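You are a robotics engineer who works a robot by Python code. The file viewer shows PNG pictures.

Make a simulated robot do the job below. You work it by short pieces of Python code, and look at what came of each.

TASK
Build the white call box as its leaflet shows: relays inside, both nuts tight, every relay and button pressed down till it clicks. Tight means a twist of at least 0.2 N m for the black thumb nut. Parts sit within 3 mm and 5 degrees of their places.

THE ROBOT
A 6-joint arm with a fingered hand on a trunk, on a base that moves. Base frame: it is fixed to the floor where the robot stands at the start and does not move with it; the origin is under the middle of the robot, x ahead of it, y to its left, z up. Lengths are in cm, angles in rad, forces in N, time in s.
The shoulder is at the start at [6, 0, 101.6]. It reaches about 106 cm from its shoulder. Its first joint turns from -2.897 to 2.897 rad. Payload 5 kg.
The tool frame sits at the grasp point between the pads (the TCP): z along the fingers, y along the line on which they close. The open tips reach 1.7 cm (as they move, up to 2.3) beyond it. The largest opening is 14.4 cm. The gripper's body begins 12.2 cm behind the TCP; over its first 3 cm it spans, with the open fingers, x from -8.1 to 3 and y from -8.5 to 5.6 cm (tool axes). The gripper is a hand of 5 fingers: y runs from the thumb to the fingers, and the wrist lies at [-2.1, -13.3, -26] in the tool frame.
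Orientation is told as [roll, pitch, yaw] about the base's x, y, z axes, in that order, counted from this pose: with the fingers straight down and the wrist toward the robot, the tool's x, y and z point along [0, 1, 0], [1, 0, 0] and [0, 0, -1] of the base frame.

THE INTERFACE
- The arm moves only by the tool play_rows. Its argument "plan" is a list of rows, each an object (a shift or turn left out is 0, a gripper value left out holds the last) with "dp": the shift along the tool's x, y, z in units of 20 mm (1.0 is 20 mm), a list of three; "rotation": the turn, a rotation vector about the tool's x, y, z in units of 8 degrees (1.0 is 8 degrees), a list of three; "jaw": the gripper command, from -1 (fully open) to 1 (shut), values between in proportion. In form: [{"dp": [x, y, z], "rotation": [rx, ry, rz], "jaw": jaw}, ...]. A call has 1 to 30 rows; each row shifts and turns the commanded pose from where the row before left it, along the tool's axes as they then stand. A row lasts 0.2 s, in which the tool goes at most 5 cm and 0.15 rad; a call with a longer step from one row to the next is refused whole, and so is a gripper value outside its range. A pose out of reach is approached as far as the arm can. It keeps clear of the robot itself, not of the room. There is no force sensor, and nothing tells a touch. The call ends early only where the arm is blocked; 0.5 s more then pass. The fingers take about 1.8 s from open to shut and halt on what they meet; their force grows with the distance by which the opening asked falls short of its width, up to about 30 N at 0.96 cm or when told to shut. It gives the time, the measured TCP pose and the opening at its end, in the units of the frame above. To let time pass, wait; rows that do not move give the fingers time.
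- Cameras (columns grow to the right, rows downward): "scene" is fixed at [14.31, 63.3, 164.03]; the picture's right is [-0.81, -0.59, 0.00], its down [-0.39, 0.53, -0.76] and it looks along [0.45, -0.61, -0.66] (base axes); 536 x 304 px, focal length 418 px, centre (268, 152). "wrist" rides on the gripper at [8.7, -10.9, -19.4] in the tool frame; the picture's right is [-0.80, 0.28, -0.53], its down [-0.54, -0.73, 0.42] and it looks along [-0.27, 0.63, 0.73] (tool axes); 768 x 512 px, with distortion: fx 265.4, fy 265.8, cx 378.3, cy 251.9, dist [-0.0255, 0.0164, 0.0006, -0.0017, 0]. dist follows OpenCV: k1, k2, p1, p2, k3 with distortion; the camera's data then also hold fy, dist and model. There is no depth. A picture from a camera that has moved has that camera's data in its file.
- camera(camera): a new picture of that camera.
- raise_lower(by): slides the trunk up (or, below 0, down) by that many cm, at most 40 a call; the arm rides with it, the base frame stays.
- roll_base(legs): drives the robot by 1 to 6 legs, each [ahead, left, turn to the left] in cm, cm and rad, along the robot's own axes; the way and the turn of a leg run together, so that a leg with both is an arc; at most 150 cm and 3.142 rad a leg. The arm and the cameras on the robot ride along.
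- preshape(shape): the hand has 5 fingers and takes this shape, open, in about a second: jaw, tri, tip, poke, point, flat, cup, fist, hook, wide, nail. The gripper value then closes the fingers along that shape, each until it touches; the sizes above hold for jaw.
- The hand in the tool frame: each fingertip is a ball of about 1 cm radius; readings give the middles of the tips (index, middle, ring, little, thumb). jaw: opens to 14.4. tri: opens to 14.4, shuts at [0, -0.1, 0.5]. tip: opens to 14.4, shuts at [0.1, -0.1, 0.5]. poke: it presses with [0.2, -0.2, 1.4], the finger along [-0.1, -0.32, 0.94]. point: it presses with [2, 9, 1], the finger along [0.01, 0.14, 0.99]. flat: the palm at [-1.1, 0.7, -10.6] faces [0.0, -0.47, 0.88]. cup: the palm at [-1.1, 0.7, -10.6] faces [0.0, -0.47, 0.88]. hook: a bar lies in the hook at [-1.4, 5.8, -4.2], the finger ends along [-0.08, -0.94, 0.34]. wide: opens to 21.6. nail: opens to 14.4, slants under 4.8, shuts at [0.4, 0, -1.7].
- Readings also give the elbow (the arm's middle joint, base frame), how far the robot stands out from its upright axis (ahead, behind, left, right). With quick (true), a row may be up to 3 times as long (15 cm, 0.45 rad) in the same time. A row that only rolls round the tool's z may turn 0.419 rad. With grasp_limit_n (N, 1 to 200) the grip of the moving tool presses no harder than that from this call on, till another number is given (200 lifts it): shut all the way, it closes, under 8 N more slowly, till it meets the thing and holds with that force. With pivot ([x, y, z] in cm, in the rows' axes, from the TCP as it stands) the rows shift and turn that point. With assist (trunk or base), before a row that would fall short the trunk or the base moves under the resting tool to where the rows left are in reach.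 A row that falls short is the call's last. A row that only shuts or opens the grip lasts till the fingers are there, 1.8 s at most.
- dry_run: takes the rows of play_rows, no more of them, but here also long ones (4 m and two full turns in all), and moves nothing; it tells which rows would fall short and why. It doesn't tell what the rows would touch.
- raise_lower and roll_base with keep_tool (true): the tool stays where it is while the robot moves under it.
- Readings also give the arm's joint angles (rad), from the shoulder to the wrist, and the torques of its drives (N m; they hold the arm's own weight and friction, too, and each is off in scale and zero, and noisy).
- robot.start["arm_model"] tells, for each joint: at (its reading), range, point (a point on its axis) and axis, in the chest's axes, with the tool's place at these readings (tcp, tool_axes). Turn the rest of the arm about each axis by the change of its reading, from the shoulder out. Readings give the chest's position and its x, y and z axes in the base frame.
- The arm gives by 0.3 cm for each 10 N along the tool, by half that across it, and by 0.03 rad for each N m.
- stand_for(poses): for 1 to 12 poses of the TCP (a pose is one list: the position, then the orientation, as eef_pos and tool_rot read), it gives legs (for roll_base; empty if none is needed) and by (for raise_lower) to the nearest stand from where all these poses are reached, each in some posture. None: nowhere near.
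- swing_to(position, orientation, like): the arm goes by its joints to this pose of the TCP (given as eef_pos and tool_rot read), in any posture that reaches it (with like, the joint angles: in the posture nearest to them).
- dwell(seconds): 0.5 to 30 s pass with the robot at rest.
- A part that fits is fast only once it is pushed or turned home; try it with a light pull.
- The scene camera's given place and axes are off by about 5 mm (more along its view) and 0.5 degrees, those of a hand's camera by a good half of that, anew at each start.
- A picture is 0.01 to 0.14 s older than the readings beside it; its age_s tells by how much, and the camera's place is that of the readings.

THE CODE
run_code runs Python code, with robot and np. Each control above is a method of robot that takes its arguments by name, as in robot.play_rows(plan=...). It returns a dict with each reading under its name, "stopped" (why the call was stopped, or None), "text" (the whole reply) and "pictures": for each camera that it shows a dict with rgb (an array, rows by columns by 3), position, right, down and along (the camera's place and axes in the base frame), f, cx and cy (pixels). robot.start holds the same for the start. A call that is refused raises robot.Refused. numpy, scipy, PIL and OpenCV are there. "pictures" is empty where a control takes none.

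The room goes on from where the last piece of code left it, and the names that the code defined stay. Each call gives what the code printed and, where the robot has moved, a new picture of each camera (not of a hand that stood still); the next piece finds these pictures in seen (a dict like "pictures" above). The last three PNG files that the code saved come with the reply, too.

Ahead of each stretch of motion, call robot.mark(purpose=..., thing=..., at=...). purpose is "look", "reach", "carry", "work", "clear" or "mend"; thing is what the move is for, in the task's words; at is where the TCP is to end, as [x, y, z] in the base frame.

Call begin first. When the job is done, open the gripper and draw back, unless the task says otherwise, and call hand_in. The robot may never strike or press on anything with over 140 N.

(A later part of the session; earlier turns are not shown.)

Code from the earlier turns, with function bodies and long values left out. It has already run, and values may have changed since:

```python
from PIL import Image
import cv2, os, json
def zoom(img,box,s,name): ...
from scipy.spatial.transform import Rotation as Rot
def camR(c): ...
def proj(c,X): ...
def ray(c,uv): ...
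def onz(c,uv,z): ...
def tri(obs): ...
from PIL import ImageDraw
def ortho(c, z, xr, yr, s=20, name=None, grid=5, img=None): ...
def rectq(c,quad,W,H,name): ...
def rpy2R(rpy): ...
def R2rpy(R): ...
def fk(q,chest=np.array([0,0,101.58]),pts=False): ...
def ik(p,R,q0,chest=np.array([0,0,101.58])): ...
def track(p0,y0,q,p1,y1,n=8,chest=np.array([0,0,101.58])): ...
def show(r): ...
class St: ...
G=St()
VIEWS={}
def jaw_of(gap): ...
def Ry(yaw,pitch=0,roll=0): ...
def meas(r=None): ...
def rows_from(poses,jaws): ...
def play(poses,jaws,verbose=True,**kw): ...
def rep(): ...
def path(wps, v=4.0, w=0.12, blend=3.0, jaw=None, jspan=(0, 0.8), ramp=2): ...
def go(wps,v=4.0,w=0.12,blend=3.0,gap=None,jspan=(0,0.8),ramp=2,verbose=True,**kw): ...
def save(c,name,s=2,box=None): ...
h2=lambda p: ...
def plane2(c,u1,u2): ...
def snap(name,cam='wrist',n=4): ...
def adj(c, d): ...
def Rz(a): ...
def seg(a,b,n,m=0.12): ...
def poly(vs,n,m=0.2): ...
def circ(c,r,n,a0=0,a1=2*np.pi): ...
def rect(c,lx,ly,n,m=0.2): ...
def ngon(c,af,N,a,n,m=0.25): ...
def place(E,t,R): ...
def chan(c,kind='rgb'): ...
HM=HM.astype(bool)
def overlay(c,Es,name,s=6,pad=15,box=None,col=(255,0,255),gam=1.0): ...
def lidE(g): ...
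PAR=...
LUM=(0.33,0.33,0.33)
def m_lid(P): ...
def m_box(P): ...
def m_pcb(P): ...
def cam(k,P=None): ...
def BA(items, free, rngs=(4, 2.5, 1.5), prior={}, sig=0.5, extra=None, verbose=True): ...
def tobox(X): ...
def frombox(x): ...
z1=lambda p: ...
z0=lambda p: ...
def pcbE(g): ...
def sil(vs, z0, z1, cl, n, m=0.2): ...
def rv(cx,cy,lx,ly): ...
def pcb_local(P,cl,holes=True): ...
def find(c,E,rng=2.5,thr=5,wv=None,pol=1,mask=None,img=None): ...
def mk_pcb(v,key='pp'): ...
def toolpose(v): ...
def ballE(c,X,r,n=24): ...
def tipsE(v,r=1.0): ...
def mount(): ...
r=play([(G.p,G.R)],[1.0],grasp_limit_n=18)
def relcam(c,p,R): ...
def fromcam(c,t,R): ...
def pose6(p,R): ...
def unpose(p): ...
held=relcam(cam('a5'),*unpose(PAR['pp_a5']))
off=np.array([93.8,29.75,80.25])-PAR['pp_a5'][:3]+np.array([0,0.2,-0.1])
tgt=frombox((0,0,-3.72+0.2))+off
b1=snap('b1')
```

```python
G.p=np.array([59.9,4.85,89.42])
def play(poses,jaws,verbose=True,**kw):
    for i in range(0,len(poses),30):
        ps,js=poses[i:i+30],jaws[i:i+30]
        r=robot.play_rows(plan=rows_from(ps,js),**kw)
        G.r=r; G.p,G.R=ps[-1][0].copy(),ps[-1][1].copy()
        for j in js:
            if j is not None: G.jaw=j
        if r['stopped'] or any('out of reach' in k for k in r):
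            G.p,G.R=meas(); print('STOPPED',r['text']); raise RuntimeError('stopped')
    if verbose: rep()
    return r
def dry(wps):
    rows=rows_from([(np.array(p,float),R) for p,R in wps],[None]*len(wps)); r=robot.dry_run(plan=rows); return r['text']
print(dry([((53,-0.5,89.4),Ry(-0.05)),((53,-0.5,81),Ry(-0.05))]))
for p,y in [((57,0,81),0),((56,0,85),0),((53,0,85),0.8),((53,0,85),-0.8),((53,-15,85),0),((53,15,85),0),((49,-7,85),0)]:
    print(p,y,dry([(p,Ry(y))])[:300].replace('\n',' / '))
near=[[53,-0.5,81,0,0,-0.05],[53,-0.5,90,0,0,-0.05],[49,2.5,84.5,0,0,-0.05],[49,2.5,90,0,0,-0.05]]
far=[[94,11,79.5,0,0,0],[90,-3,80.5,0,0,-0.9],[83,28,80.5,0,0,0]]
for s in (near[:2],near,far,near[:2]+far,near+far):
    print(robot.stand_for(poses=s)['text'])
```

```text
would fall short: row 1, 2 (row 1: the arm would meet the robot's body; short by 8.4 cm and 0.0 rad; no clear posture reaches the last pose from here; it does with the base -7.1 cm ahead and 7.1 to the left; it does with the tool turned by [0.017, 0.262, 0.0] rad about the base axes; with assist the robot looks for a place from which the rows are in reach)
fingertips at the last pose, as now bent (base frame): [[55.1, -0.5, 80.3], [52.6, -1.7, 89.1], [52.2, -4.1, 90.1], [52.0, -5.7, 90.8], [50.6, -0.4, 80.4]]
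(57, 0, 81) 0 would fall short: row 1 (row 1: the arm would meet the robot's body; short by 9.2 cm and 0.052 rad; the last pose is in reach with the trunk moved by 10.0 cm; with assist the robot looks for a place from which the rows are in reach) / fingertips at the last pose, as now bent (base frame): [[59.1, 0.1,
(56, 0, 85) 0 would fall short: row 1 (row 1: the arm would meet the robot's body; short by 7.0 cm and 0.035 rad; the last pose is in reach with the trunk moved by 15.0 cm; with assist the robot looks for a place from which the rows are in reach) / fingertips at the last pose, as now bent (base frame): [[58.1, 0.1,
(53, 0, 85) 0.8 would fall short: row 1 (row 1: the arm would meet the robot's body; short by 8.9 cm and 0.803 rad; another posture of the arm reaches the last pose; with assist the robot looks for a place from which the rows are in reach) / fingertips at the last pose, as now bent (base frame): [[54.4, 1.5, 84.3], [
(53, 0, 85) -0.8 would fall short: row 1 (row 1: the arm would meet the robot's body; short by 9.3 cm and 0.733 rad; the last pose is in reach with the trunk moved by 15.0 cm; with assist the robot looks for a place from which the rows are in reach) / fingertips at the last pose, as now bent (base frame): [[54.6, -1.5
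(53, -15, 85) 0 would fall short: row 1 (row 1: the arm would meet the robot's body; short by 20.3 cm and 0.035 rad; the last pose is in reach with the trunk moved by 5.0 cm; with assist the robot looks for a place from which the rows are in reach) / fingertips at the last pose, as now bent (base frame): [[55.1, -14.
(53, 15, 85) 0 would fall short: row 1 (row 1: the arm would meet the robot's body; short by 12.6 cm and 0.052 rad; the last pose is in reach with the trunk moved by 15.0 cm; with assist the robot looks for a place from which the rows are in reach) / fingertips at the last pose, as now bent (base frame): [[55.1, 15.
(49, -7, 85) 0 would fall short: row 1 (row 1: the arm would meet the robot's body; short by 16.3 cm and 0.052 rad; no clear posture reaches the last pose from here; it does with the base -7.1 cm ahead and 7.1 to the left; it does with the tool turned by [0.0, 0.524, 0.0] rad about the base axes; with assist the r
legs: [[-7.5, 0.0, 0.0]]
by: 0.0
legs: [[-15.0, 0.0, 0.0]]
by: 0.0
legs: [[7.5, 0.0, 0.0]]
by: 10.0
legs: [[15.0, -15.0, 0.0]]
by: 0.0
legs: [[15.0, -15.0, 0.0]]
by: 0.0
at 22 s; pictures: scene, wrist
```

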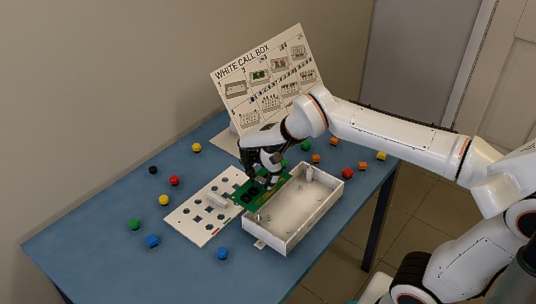

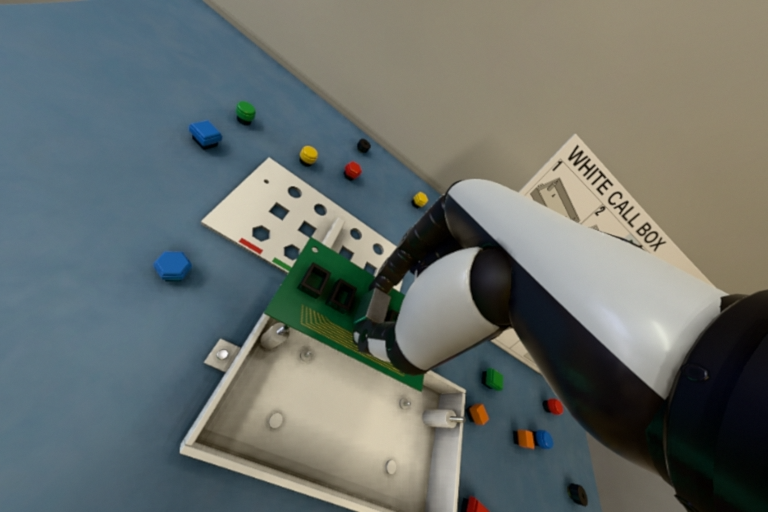

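```python
qc=np.array(G.r['joint angles'])
def ikat(p,y,ch,q=None):
    q,e=ik(np.array(p,float),Ry(y),qc if q is None else q,np.array(ch,float)); return q,e
for p,y,d in [((57,0,81),0,(5,10)),((56,0,85),0,(10,15)),((53,0,85),-0.8,(10,15)),((53,-15,85),0,(0,5)),((53,15,85),0,(10,15))]:
    print(p,y,[(k,ikat(p,y,(10.95,2.15,79.6+k))[0][[0,1,3,5]]) for k in d])
nearP=[((53,-0.5,81),-0.05),((53,-0.5,89),-0.05),((53,2.5,90),-0.05),((49,2.5,89),-0.05),((49,2.5,89),-0.6),((49,2.5,89),0.5)]
farP=[((94,11.2,79.8),0),((94,11.2,86),0),((90,-3,80.5),-0.5),((90,-3,80.5),-0.9),((90,-3,80.5),-1.3),((83,28,80.5),0),((86,11,80.5),0.4)]
for dx in (2,3,4,5):
  for z in (84,88,92,96):
    ch=(dx,2.15,z)
    print(dx,z,'near q2/q6',' '.join('%.2f/%.2f'%tuple(ikat(p,y,ch)[0][[1,5]]) for p,y in nearP),'| far q4/e',' '.join('%.2f/%.1f'%(lambda a:(a[0][3],a[1]))(ikat(p,y,ch)) for p,y in farP))
```

```text
(57, 0, 81) 0 [(5, array([ 0.16 , -0.475,  2.407,  0.669])), (10, array([ 0.16 , -0.415,  2.494,  0.501]))]
(56, 0, 85) 0 [(10, array([ 0.167, -0.499,  2.448,  0.651])), (15, array([ 0.166, -0.433,  2.534,  0.479]))]
(53, 0, 85) -0.8 [(10, array([-0.23 , -0.504,  2.452,  1.112])), (15, array([-0.23 , -0.439,  2.538,  0.976]))]
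(53, -15, 85) 0 [(0, array([ 0.705, -0.434,  2.157,  1.124])), (5, array([ 0.705, -0.415,  2.265,  0.991]))]
(53, 15, 85) 0 [(10, array([-0.44 , -0.533,  2.47 ,  0.758])), (15, array([-0.44 , -0.468,  2.557,  0.6  ]))]
2 84 near q2/q6 -0.33/0.63 -0.37/0.87 -0.38/0.90 -0.50/0.91 -0.45/1.18 -0.39/1.13 | far q4/e 0.46/0.0 0.21/1.0 0.85/0.0 0.56/0.0 0.20/2.2 1.07/0.0 1.04/0.0
2 88 near q2/q6 -0.28/0.50 -0.36/0.75 -0.37/0.78 -0.49/0.79 -0.43/1.07 -0.37/1.03 | far q4/e 0.62/0.0 0.21/0.0 0.94/0.0 0.70/0.0 0.21/1.5 1.14/0.0 1.11/0.0
2 92 near q2/q6 -0.22/0.37 -0.33/0.63 -0.34/0.66 -0.46/0.67 -0.40/0.97 -0.34/0.92 | far q4/e 0.72/0.0 0.55/0.0 1.00/0.0 0.79/0.0 0.20/0.9 1.20/0.0 1.17/0.0
2 96 near q2/q6 -0.14/0.23 -0.28/0.50 -0.30/0.53 -0.42/0.53 -0.36/0.86 -0.30/0.82 | far q4/e 0.78/0.0 0.67/0.0 1.05/0.0 0.85/0.0 0.21/0.4 1.24/0.0 1.21/0.0
3 84 near q2/q6 -0.36/0.64 -0.40/0.88 -0.41/0.91 -0.53/0.93 -0.47/1.19 -0.42/1.14 | far q4/e 0.61/0.0 0.21/0.3 0.93/0.0 0.68/0.0 0.21/1.6 1.12/0.0 1.10/0.0
3 88 near q2/q6 -0.31/0.51 -0.39/0.76 -0.40/0.79 -0.52/0.81 -0.46/1.09 -0.40/1.04 | far q4/e 0.73/0.0 0.51/0.0 1.01/0.0 0.79/0.0 0.21/0.8 1.19/0.0 1.17/0.0
3 92 near q2/q6 -0.25/0.37 -0.36/0.64 -0.37/0.67 -0.50/0.68 -0.43/0.98 -0.37/0.93 | far q4/e 0.81/0.0 0.67/0.0 1.07/0.0 0.87/0.0 0.21/0.2 1.24/0.0 1.22/0.0
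3 96 near q2/q6 -0.17/0.23 -0.31/0.51 -0.33/0.54 -0.45/0.54 -0.39/0.87 -0.33/0.83 | far q4/e 0.87/0.0 0.77/0.0 1.11/0.0 0.92/0.0 0.40/0.0 1.28/0.0 1.26/0.0
4 84 near q2/q6 -0.39/0.65 -0.43/0.89 -0.44/0.92 -0.56/0.94 -0.51/1.21 -0.45/1.16 | far q4/e 0.72/0.0 0.43/0.0 0.99/0.0 0.78/0.0 0.21/0.9 1.17/0.0 1.15/0.0
4 88 near q2/q6 -0.34/0.52 -0.42/0.77 -0.43/0.80 -0.55/0.82 -0.49/1.10 -0.43/1.05 | far q4/e 0.82/0.0 0.65/0.0 1.07/0.0 0.88/0.0 0.21/0.1 1.24/0.0 1.22/0.0
4 92 near q2/q6 -0.28/0.38 -0.39/0.65 -0.41/0.68 -0.53/0.69 -0.47/1.00 -0.40/0.95 | far q4/e 0.89/0.0 0.77/0.0 1.13/0.0 0.94/0.0 0.47/0.0 1.29/0.0 1.27/0.0
4 96 near q2/q6 -0.20/0.24 -0.34/0.52 -0.37/0.55 -0.49/0.56 -0.42/0.89 -0.36/0.84 | far q4/e 0.94/0.0 0.86/0.0 1.17/0.0 0.99/0.0 0.58/0.0 1.33/0.0 1.31/0.0
5 84 near q2/q6 -0.42/0.66 -0.46/0.90 -0.47/0.93 -0.60/0.95 -0.54/1.22 -0.47/1.17 | far q4/e 0.81/0.0 0.59/0.0 1.06/0.0 0.86/0.0 0.21/0.2 1.22/0.0 1.21/0.0
5 88 near q2/q6 -0.38/0.53 -0.45/0.78 -0.46/0.81 -0.59/0.84 -0.52/1.12 -0.46/1.07 | far q4/e 0.90/0.0 0.75/0.0 1.13/0.0 0.95/0.0 0.49/0.0 1.29/0.0 1.27/0.0
5 92 near q2/q6 -0.31/0.39 -0.42/0.66 -0.44/0.69 -0.56/0.71 -0.50/1.01 -0.43/0.96 | far q4/e 0.97/0.0 0.85/0.0 1.18/0.0 1.01/0.0 0.62/0.0 1.34/0.0 1.32/0.0
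5 96 near q2/q6 -0.23/0.24 -0.38/0.53 -0.40/0.56 -0.52/0.57 -0.46/0.90 -0.39/0.85 | far q4/e 1.01/0.0 0.93/0.0 1.22/0.0 1.06/0.0 0.70/0.0 1.37/0.0 1.36/0.0
at 22 s; pictures: none, as the robot has not moved
```

```python
robot.mark(purpose='carry',thing='green circuit board',at=tgt.tolist())
r=robot.roll_base(legs=[[-8.7,0,0]],keep_tool=True); show(r)
r=robot.raise_lower(by=11,keep_tool=True); G.r=r; print(r['text'])
G.p,G.R=meas()
b2=snap('b2'); print(b2['position']-b1['position'])
print(dry([((53,-0.5,89.4),Ry(-0.05)),((53,-0.5,81),Ry(-0.05))]))
```

```text
t 24.2 pos [59.68, 4.69, 89.35] rot [0.0, 0.004, -0.051] gap 2.47 stopped None
t: 26.4
eef_pos: [59.71, 4.66, 89.39]
tool_rot: [0.002, 0.002, -0.051]
finger_gap: 2.47
shape: tip
fingertips: [[0.11, 2.18, 0.49], [-1.16, -0.4, -8.26], [-3.58, -0.55, -9.36], [-5.22, -0.74, -10.01], [0.02, -2.41, 0.34]]
joint angles: [-0.03, -0.154, 0.0, 2.08, -0.262, 0.665, -0.03]
joint torques: [-0.66, -15.98, -0.36, -17.91, -0.21, -2.16, 0.02]
elbow: [6.37, 2.1, 126.37]
trunk travel left (down, up): [-31.4, 27.6]
robot x, y, heading: [1.65, 1.95, -0.001]
stands out: [63.8, 31.9, 31.9, 31.9]
chest position: [2.03, 2.15, 90.58]
chest axes: [[1.0, 0.0003, -0.0006], [-0.0003, 1.0, -0.0004], [0.0006, 0.0004, 1.0]]
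[ 0.2  -0.16 -0.04]
every row is in reach
fingertips at the last pose, as now bent (base frame): [[55.1, -0.5, 80.5], [52.5, -1.7, 89.3], [52.2, -4.0, 90.3], [51.9, -5.6, 91.0], [50.6, -0.4, 80.6]]
at 26 s; pictures: scene, wrist
```

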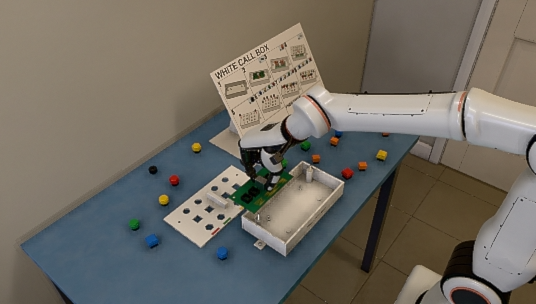

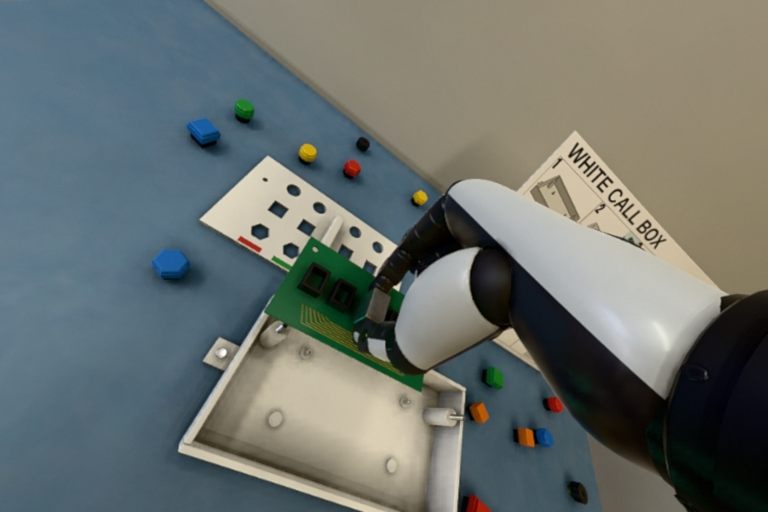

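```python
def polymask(c,pts3,grow=4,base=HM):
    m=np.zeros((512,768),np.uint8); cv2.fillConvexPoly(m,cv2.convexHull(np.int32(proj(c,pts3))),1)
    m=cv2.dilate(m,np.ones((2*grow+1,2*grow+1),np.uint8)).astype(bool); return m|base
def m_box(P):
    L,Wd,t=P['bg']; E=np.vstack([rect((0,0,0),Wd,L,20,0.05),rect((0,0,0),Wd-2*t,L-2*t,20,0.05)])
    return place(E,P['bp'][:3],Rz(P['bp'][3])),np.r_[-np.ones(80),np.ones(80)],LUM
PAR['bq']=np.array([-3.2,7.0,-3.72,0.68,3.0,11.2,0.9])
def m_pads(P):
    px,py,pz,pr,sx,sy,sr=P['bq']
    E=np.vstack([circ((px,py,pz),pr,12),circ((px,-py,pz),pr,12)])
    return place(E,P['bp'][:3],Rz(P['bp'][3])),-1,LUM
LOOSE=np.array([.4,.4,.4,.005,.005,.005])
def pcbmask(v,key):
    p,R=unpose(PAR[key]); return polymask(cam(v),np.array([(x,y,0) for x,y in rv(0,0,8.4,16)])@R.T+p)
def tcp_from(v):
    c=cam(v); Rc=camR(c); R=Rc.T@MR.T; return c['position']-R@MT,R
for k in ('b1','b2'):
    PAR['v_'+k]=np.zeros(6); PAR['pp_'+k]=pose6(*fromcam(cam(k),*held)); mk=pcbmask(k,'pp_'+k)
    BA([(k,m_lid,mk),(k,m_box,mk),(k,m_pads,mk)],['v_'+k],(4,2.5,1.5),prior={'v_'+k:(np.zeros(6),LOOSE)})
    print('  world shift',cam(k)['position']-VIEWS[k]['position'])
    PAR['pp_'+k]=pose6(*fromcam(cam(k),*held))
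    BA([(k,mk_pcb(k,'pp_'+k),HM)],['pp_'+k],(3,1.5),prior={'pp_'+k:(PAR['pp_'+k].copy(),np.array([.2,.2,.2,.05,.05,.05]))})
overlay(cam('b2'),[mk_pcb('b2','pp_b2')(PAR)[0],m_box(PAR)[0],m_lid(PAR)[0],m_pads(PAR)[0]],'w.png',s=7,gam=0.8);
print(mount()[0])
```

```text
b1/m_lid n144 mad0.07 | b1/m_box n76 mad0.22 | b1/m_pads n19 mad0.98
v_b1 [ 0.0506 -0.1202  0.0395 -0.0004  0.001  -0.0008] sd 
  world shift [0.139 0.02  0.041]
b1/pcb n64 mad0.20
pp_b1 [60.1048  4.7591 87.3844 -0.0381 -0.0095  0.008 ] sd [0.038 0.016 0.064 0.006 0.011 0.007]
b2/m_lid n150 mad0.06 | b2/m_box n77 mad0.23 | b2/m_pads n22 mad1.00
v_b2 [-0.0476  0.0865 -0.0416 -0.0006  0.0002  0.0006] sd 
  world shift [-0.09   0.019 -0.039]
b2/pcb n65 mad0.23
pp_b2 [60.0402  4.5861 87.2131 -0.0475 -0.0029  0.0133] sd [0.034 0.015 0.059 0.005 0.01  0.007]
[[  8.923 -10.854 -19.33 ]
 [  8.833 -10.995 -19.33 ]
 [  8.764 -10.701 -19.455]
 [  8.711 -10.997 -19.343]
 [  8.771 -11.054 -19.467]
 [  8.907 -10.705 -19.371]]
at 26 s; pictures: w.png
```

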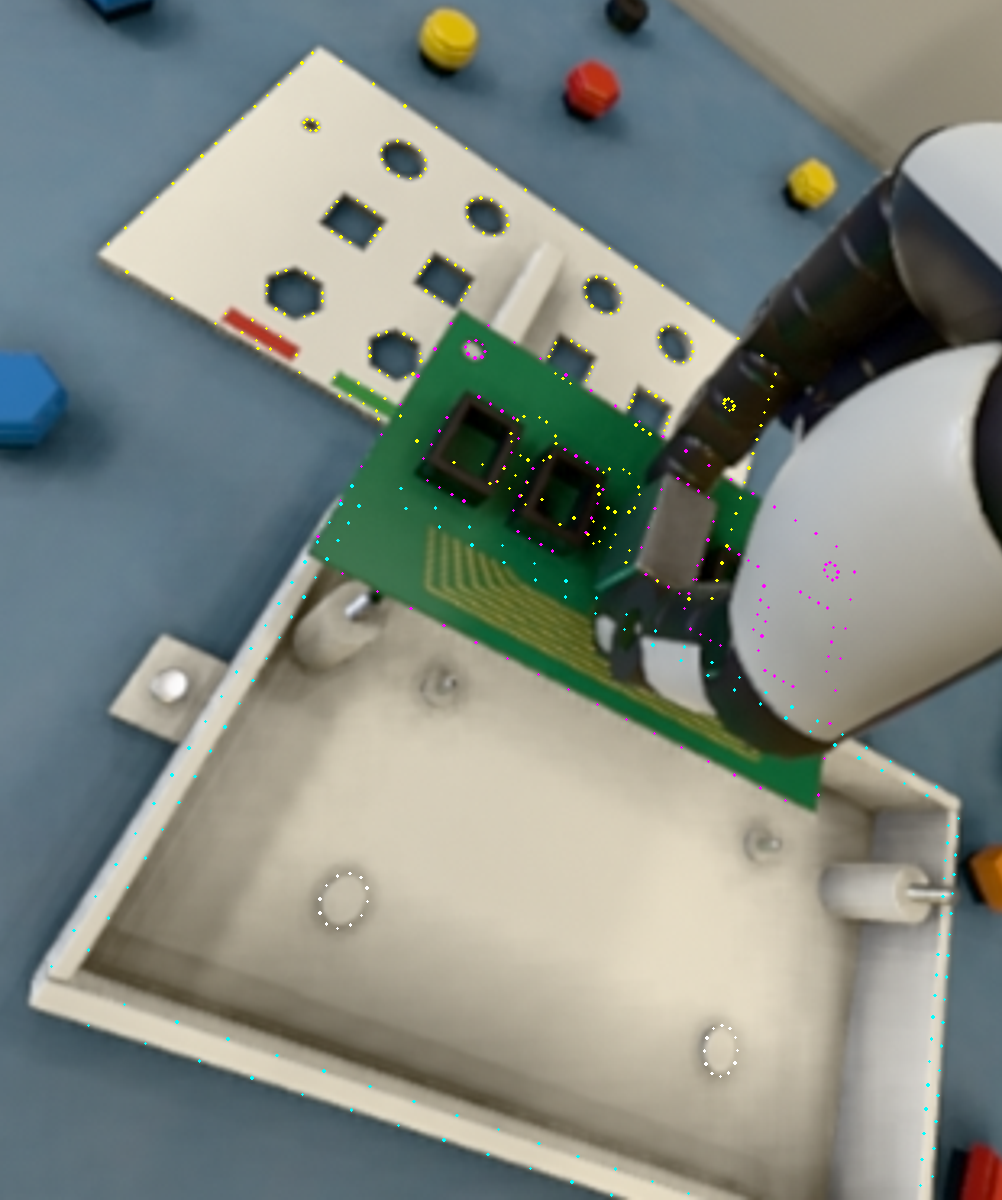

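```python
SIG=np.array([0.09,0.09,0.07,0.0013,0.0013,0.0013]); PAR['bq'][3]=0.62
pb,Rb=fromcam(cam('b2'),*held); print(pose6(pb,Rb))
goal=frombox((0,0,-3.72+0.2)); 
hov=G.p+(goal-pb)+np.array([0,0,2.0]); print(hov)
go([((hov[0],hov[1],88.5),G.R),(hov,G.R)],v=2.2,blend=3)
def reg(k,models,mask=HM,rngs=(3.5,2,1.5),verbose=True):
    PAR['v_'+k]=np.zeros(6)
    BA([(k,m,mask) for m in models],['v_'+k],rngs,prior={'v_'+k:(np.zeros(6),SIG*1.3)},verbose=verbose)
k='b3'; snap(k); PAR['pp_'+k]=pose6(*fromcam(cam(k),*held))
reg(k,[m_lid,m_box],pcbmask(k,'pp_'+k))
PAR['pp_'+k]=pose6(*fromcam(cam(k),*held)); print('board',PAR['pp_'+k],'in box',tobox(PAR['pp_'+k][:3]),PAR['pp_'+k][3]-PAR['bp'][3])
overlay(cam(k),[mk_pcb(k,'pp_'+k)(PAR)[0],m_box(PAR)[0],m_lid(PAR)[0]],'w.png',s=7,gam=0.8);
overlay(cam(k),[mk_pcb(k,'pp_'+k)(PAR)[0]],'w2.png',s=7,gam=0.8);
```

```text
[59.983  4.628 87.258 -0.054 -0.003  0.002]
[52.872 -0.545 83.122]
t28.4 pos [52.93 -0.58 83.  ] rpy [ 0.002  0.004 -0.051] err [ 0.058 -0.035 -0.122] gap 2.47 tips [0.11, 2.18, 0.49] [0.02, -2.41, 0.34]
b3/m_lid n242 mad0.08 | b3/m_box n116 mad0.14
v_b3 [-0.0252 -0.0484 -0.1414  0.0013  0.0003  0.0017] sd 
board [53.145 -0.59  81.068 -0.053 -0.002  0.001] in box [ 0.    -0.013 -1.441] -0.004772489705330257
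at 28 s; pictures: scene, wrist, w.png, w2.png
```

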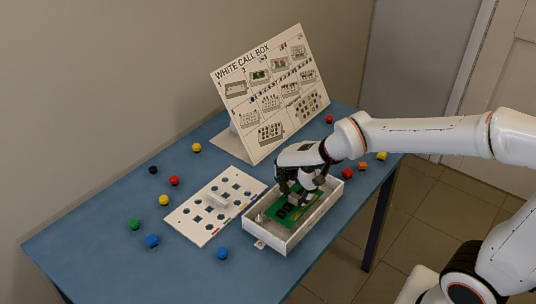

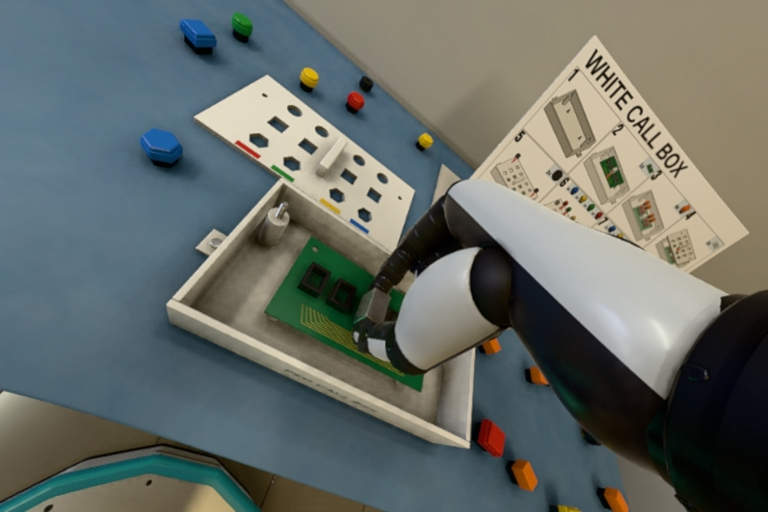

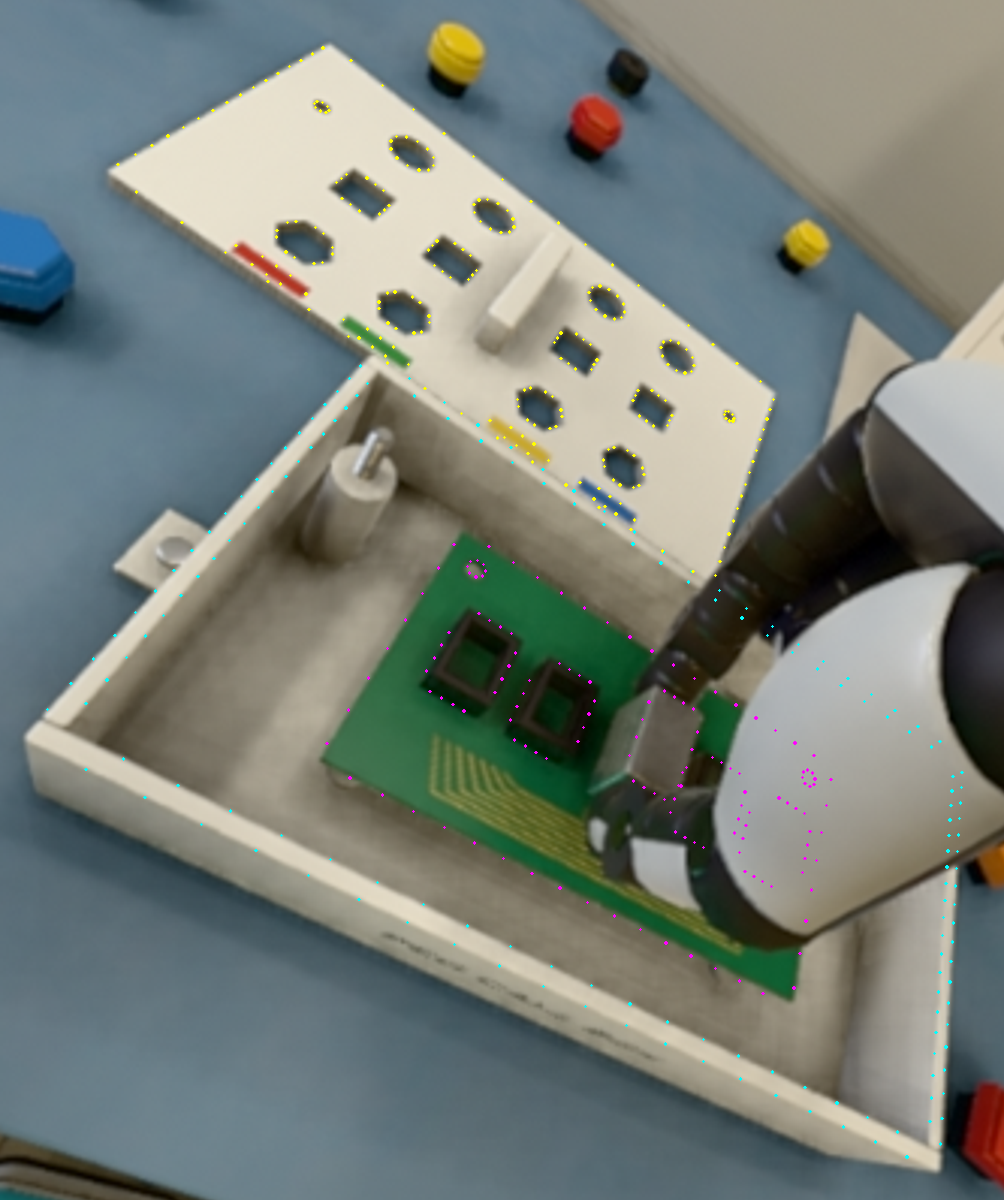

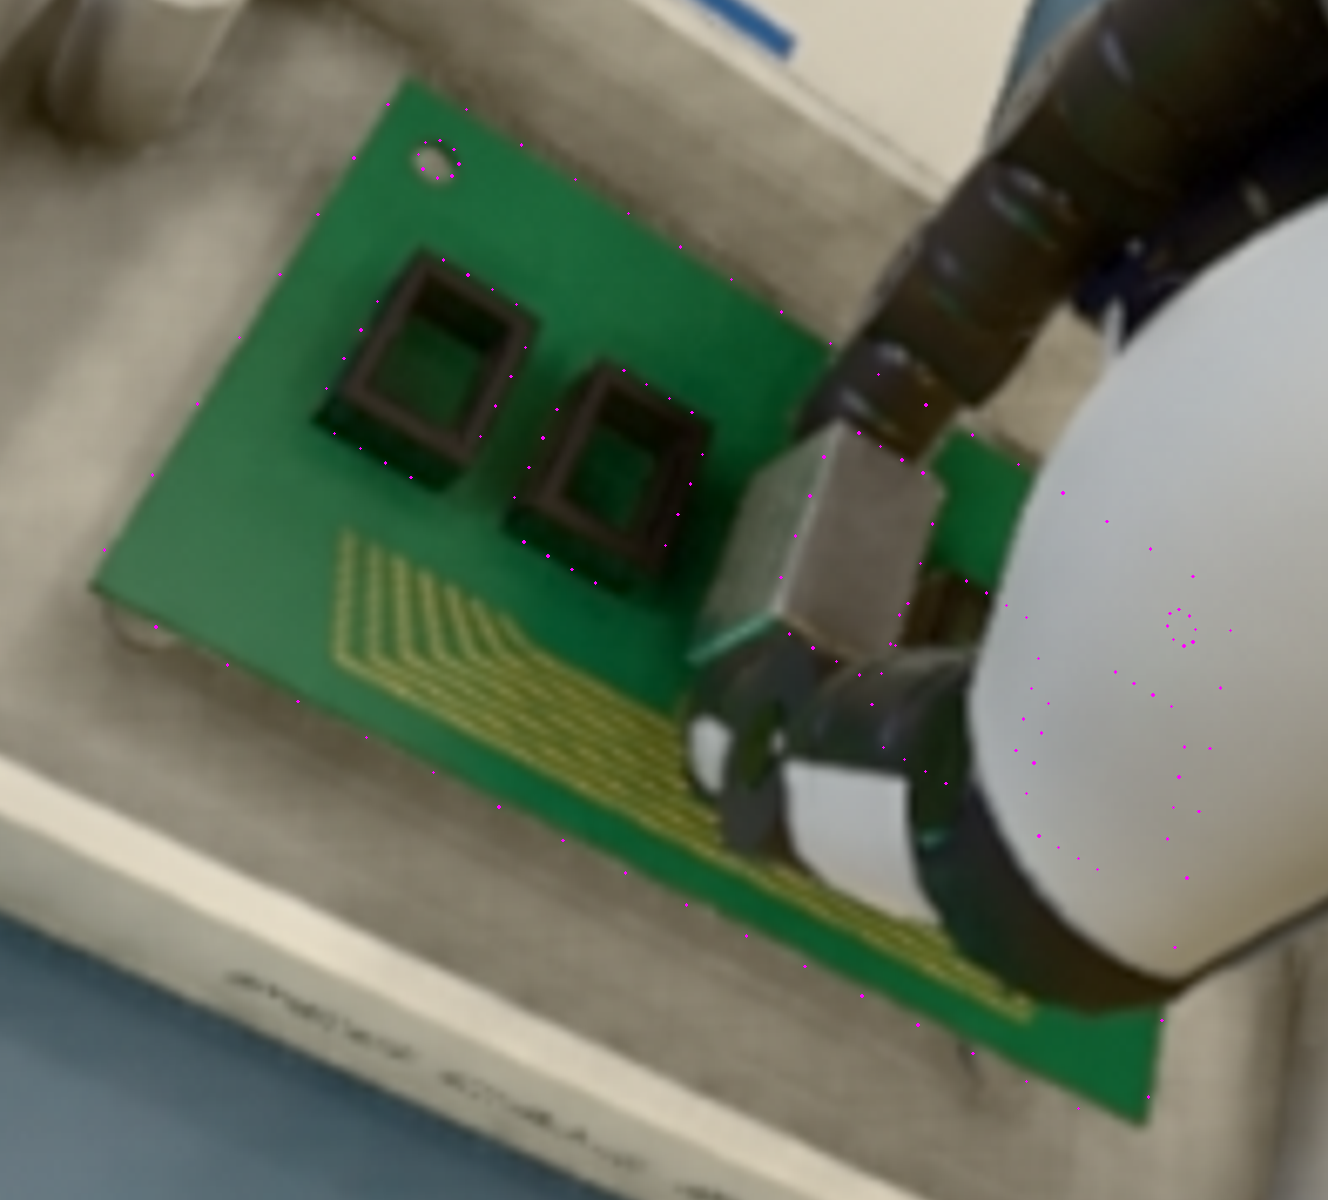

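```python
k='b3'
BA([(k,mk_pcb(k,'pp_'+k),HM)],['pp_'+k],(3,1.5),prior={'pp_'+k:(PAR['pp_'+k].copy(),np.array([.1,.1,.05,.03,.01,.01]))})
print('in box',tobox(PAR['pp_'+k][:3]),PAR['pp_'+k][3]-PAR['bp'][3])
held=relcam(cam(k),*unpose(PAR['pp_'+k]))
d=frombox((0,0,0))-PAR['pp_'+k][:3]; d[2]=0; print(d)
go([(G.p+d*0.7+np.array([0,0,-2.15]),G.R)],v=0.5,ramp=1)
k='b4'; snap(k); PAR['pp_'+k]=pose6(*fromcam(cam(k),*held))
reg(k,[m_lid,m_box],pcbmask(k,'pp_'+k))
PAR['pp_'+k]=pose6(*fromcam(cam(k),*held)); print('pred in box',tobox(PAR['pp_'+k][:3]))
BA([(k,mk_pcb(k,'pp_'+k),HM)],['pp_'+k],(3,1.5),prior={'pp_'+k:(PAR['pp_'+k].copy(),np.array([.2,.2,.2,.05,.05,.05]))})
print('in box',tobox(PAR['pp_'+k][:3]),PAR['pp_'+k][3]-PAR['bp'][3]); print(G.r['joint torques'],VIEWS['b3']['rd']['joint torques'])
overlay(cam(k),[mk_pcb(k,'pp_'+k)(PAR)[0]],'w2.png',s=7,gam=0.8);
```

```text
b3/pcb n69 mad0.24
pp_b3 [53.1917 -0.6195 81.0603 -0.0487 -0.0074  0.0092] sd [0.025 0.013 0.036 0.004 0.007 0.005]
in box [ 0.048 -0.04  -1.449] -0.0003477704053501951
[-0.046  0.042  0.   ]
t30.0 pos [52.75 -0.48 81.11] rpy [ 0.002  0.002 -0.051] err [-0.09   0.036  0.138] gap 2.48 tips [0.11, 2.18, 0.49] [0.02, -2.41, 0.34]
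b4/m_lid n247 mad0.07 | b4/m_box n113 mad0.14
v_b4 [ 0.0257 -0.0707 -0.1007  0.0027  0.001   0.001 ] sd 
pred in box [-0.066 -0.026 -3.493]
b4/pcb n74 mad0.25
pp_b4 [53.066  -0.5827 79.0034 -0.0496  0.0034  0.001 ] sd [0.034 0.014 0.056 0.005 0.01  0.007]
in box [-0.079 -0.009 -3.506] -0.0012058228127428683
[-0.22, -12.99, 0.05, -17.63, 0.1, -1.98, 0.0] [0.75, -13.89, -0.2, -17.49, 0.15, -2.1, -0.01]
at 30 s; pictures: scene, wrist, w2.png
```

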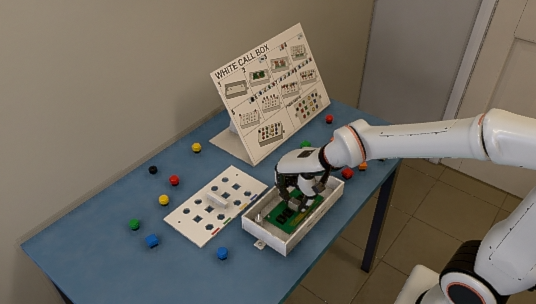

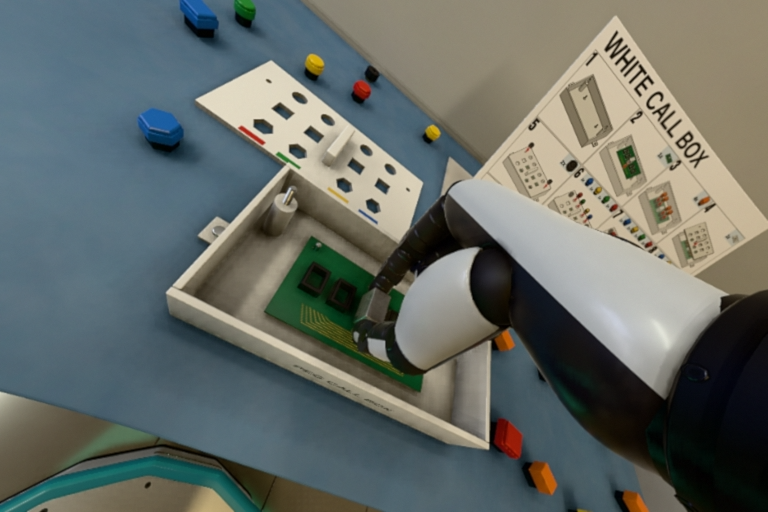

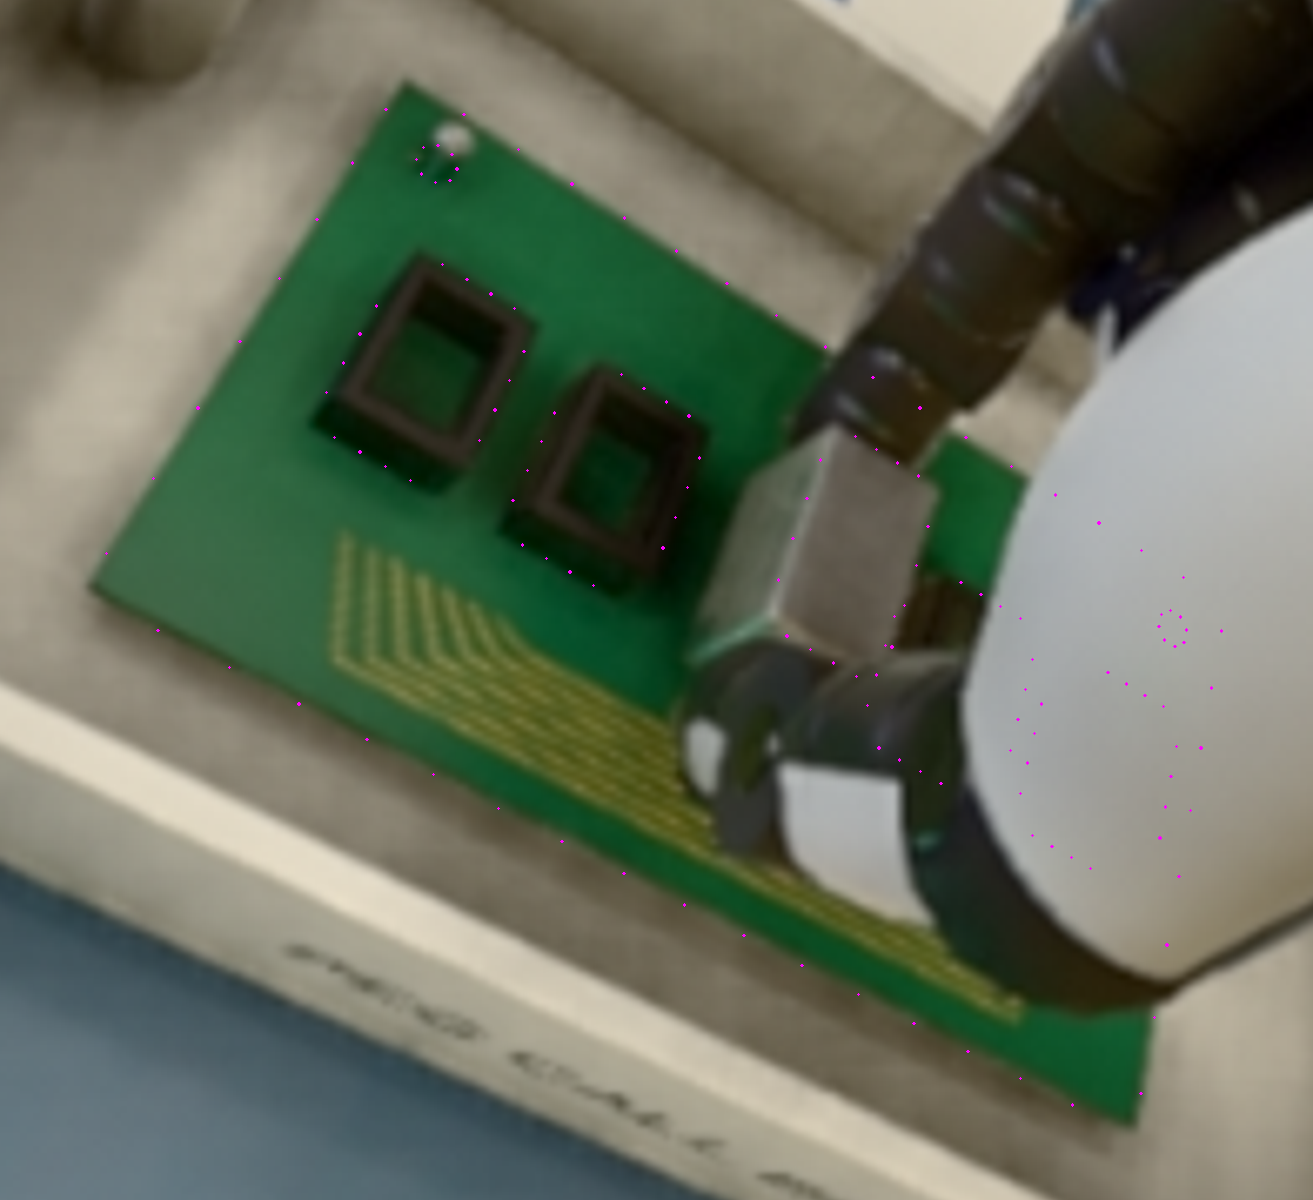

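```python
robot.mark(purpose='work',thing='green circuit board',at=(G.p+[0,0,-0.3]).tolist())
go([(G.p+np.array([0.04,0,-0.35]),G.R)],v=0.4,ramp=0)
k='b5'; snap(k); reg(k,[m_lid,m_box],pcbmask('b4','pp_b4'))
print('pred in box',tobox(fromcam(cam(k),*held)[0]),G.r['joint torques'])
def crop(v,X,rad=3.0,size=300,Es=None,gam=0.8):
    c=cam(v); uv=proj(c,np.array(X,float)); d=np.linalg.norm(np.array(X)-c['position']); q=camR(c)@(np.array(X)-c['position'])
    h=max(10,c['f']*rad/max(q[2],1)*(d/max(q[2],1))**0.5); H,W=c['rgb'].shape[:2]
    s=size/(2*h); M=np.array([[1/s,0,uv[0]-h+0.5/s],[0,1/s,uv[1]-h+0.5/s]])
    im=(255*(c.get('fl',c['rgb']).clip(0,255)/255.)**gam).astype(np.uint8)
    I=Image.fromarray(cv2.warpAffine(im,M,(size,size),flags=cv2.INTER_CUBIC|cv2.WARP_INVERSE_MAP)); dr=ImageDraw.Draw(I); dr.text((3,3),v,fill=(255,255,0))
    if Es is not None:
        for E,cl in zip(Es if isinstance(Es,list) else [Es],[(255,0,255),(0,255,255),(255,255,0),(255,255,255)]*3):
            for u,w in proj(c,E[:,:3]):
                x=(u-uv[0]+h)*s-0.5;y=(w-uv[1]+h)*s-0.5; dr.ellipse([x-1,y-1,x+1,y+1],fill=cl)
    return I
def sheet(ims,ncol,name):
    w,h=ims[0].size; S=Image.new('RGB',(w*ncol,h*((len(ims)+ncol-1)//ncol)))
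    for i,I in enumerate(ims): S.paste(I,((i%ncol)*w,(i//ncol)*h))
    S.save(name)
REL=[(58.3,-19.7),(58,-30.2),(46,-25),(46.5,-44)]
sheet([crop(v,(*p,79.5),2.6,290) for p in REL for v in ('w0','a0','a1','b2','b3')],5,'w.png')
```

```text
t30.5 pos [52.75 -0.49 81.06] rpy [-0.001 -0.002 -0.053] err [-0.13   0.026  0.438] gap 2.53 tips [0.11, 2.18, 0.49] [0.02, -2.41, 0.34]
b5/m_lid n243 mad0.09 | b5/m_box n113 mad0.13
v_b5 [ 0.0697 -0.0534 -0.0681  0.001   0.0009  0.0019] sd 
pred in box [-0.01  -0.039 -3.532] [0.76, -9.95, 0.31, -13.73, -0.08, -1.75, -0.24]
at 31 s; pictures: scene, wrist, w.png
```

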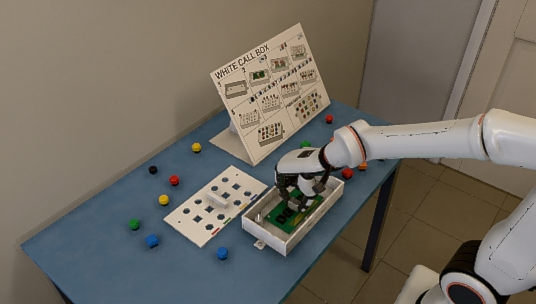

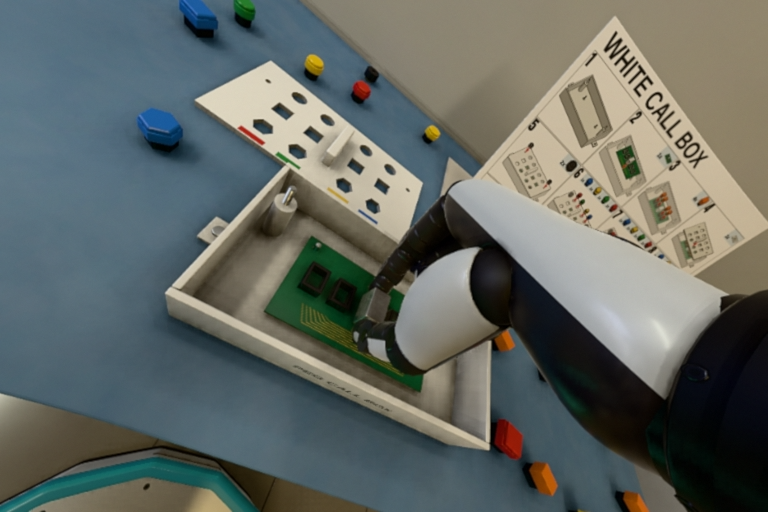

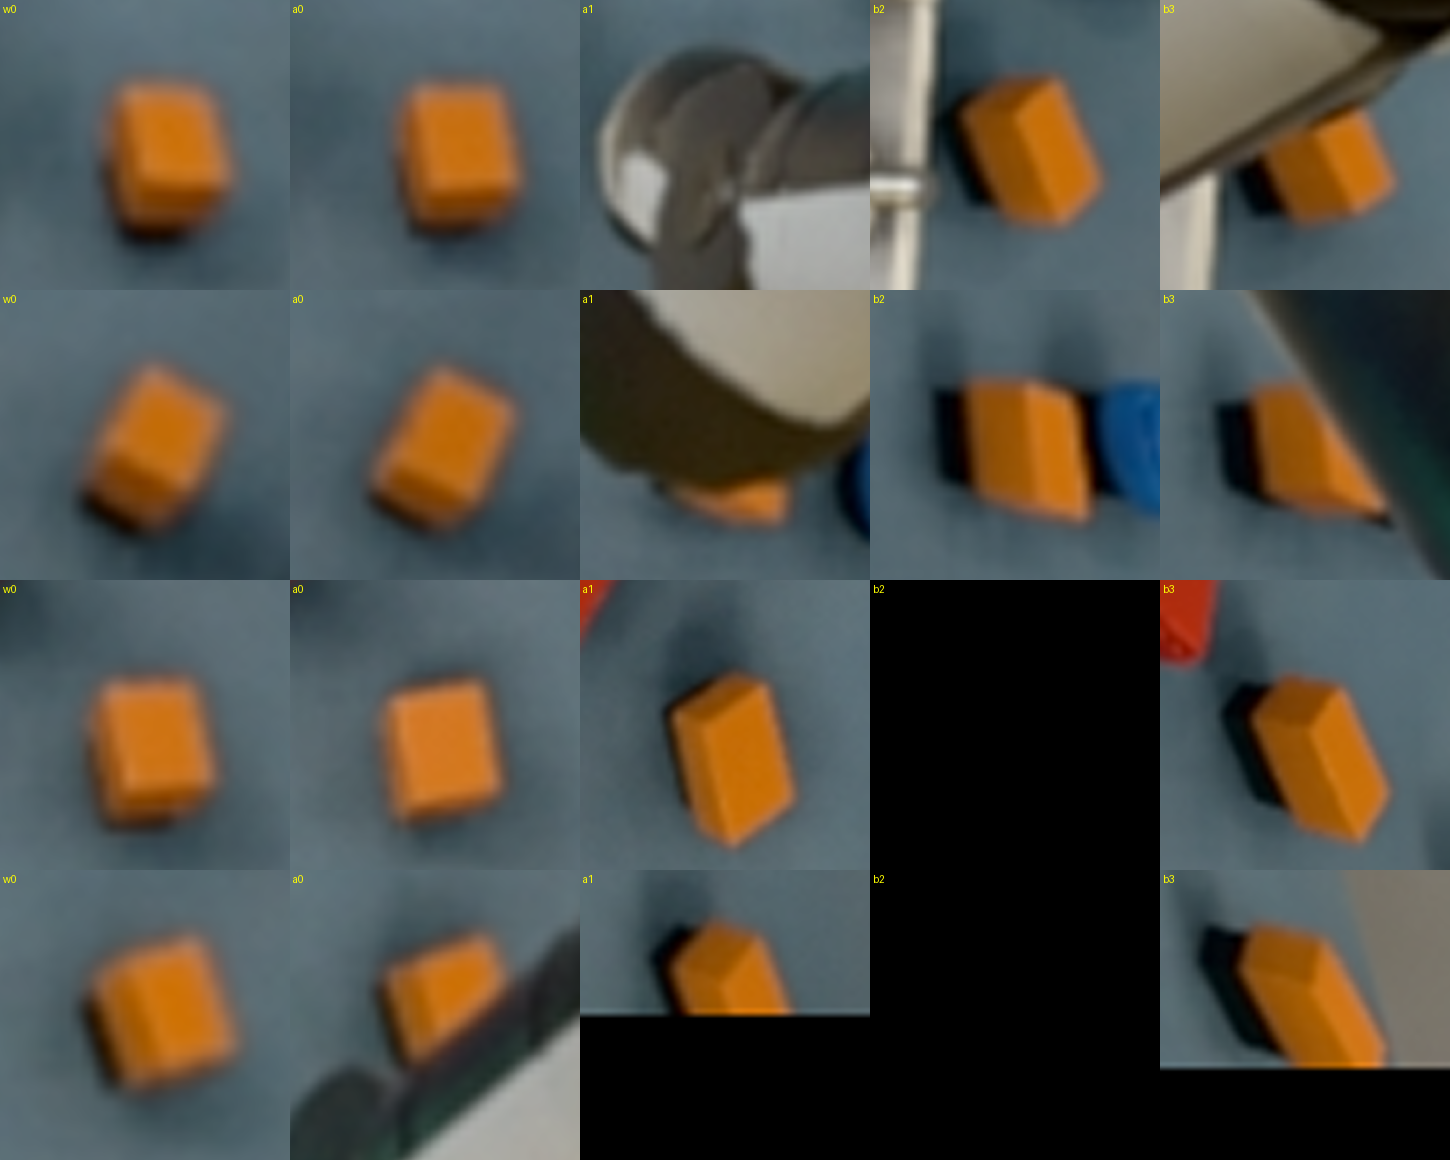

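```python
def silv(vs,z0,z1,cl,n,m=0.2,nv=2,front=None):
    vs=np.array(vs,float); N=len(vs); t=np.roll(vs,-1,0)-vs; nn=np.c_[t[:,1],-t[:,0]]
    fr=(nn*(cl[:2]-vs)).sum(1)>0 if front is None else front
    E=[seg((*vs[i],z0 if fr[i] else z1),(*vs[(i+1)%N],z0 if fr[i] else z1),n,m) if n>1 else seg((*vs[i],z0 if fr[i] else z1),(*vs[(i+1)%N],z0 if fr[i] else z1),1,0.5) for i in range(N)]
    for i in range(N):
        if fr[i-1]!=fr[i]: E.append(seg((*vs[i],z0 if fr[i-1] else z1),(*vs[i],z0 if fr[i] else z1),nv,0.3))
    return np.vstack(E),fr
TZ=77.98
PAR['rg']=np.array([2.2,1.7,0.8,2.3])
def mk_part(v,key,vsf,gkey,wv,n=4):
    c0=cam(v)['position']; st={}
    def part(P):
        p,R=unpose(P[key]); g=P[gkey]
        if P is PAR or 'fr' not in st: st['fr']=None
        E,st['fr']=silv(vsf(g),g[-2],g[-1],R.T@(c0-p),n,front=st['fr'])
        return place(E,p,R),-1,wv
    part.__name__=key
    return part
relv=lambda g: rv(0,0,g[0],g[1])
ORG=(0.7,0,-0.7)
for i,(p,y) in enumerate(zip([(58.6,-20.0),(58.1,-30.5),(46.2,-25.2),(46.8,-44.3)],(0.6,0.05,0.65,0.8))): PAR[f'r{i}']=np.array([*p,TZ,y])
for k in ('w0','a0','a1'): pass
RV={0:('w0','a0','b1','b2'),1:('w0','a0','b1','b2'),2:('w0','a0','a1','b3','b5'),3:('w0','a1','b3')}
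def show_parts(spec,name,rad=2.6,size=290,ncol=5):
    sheet([crop(v,PAR[key][:3]+[0,0,1.5],rad,size,m(PAR)[0]) for v,key,m in spec],ncol,name)
its=[(v,mk_part(v,f'r{i}',relv,'rg',ORG),None) for i in RV for v in RV[i]]
pr={f'r{i}':(PAR[f'r{i}'].copy(),np.array([1,1,1e-3,0.5])) for i in RV}; pr['rg']=(PAR['rg'].copy(),np.full(4,0.4))
BA(its,[f'r{i}' for i in RV]+['rg'],(4,3,2,1.5),prior=pr)
show_parts([(v,m.__name__,m) for v,m,_ in its],'w.png')
```

```text
w0/r0 n20 mad0.19 | a0/r0 n20 mad0.10 | b1/r0 n20 mad0.12 | b2/r0 n20 mad0.10 | w0/r1 n20 mad0.20 | a0/r1 n20 mad0.12 | b1/r1 n20 mad0.26 | b2/r1 n20 mad0.14 | w0/r2 n20 mad0.10 | a0/r2 n20 mad0.29 | a1/r2 n20 mad0.10 | b3/r2 n20 mad0.08 | b5/r2 n20 mad0.13 | w0/r3 n20 mad0.06 | a1/r3 n8 mad0.07 | b3/r3 n13 mad0.11
r0 [ 58.3381 -20.129   77.98     0.6778] sd [0.014 0.017 0.001 0.028]
r1 [ 57.8633 -30.4836  77.98     0.0547] sd [0.014 0.02  0.001 0.023]
r2 [ 45.5819 -25.3491  77.98     0.6885] sd [0.009 0.015 0.001 0.021]
r3 [ 46.6882 -44.2972  77.98     0.7119] sd [0.02  0.028 0.001 0.043]
rg [2.0165 1.5141 0.8298 2.2654] sd [0.014 0.019 0.016 0.015]
at 31 s; pictures: w.png
```

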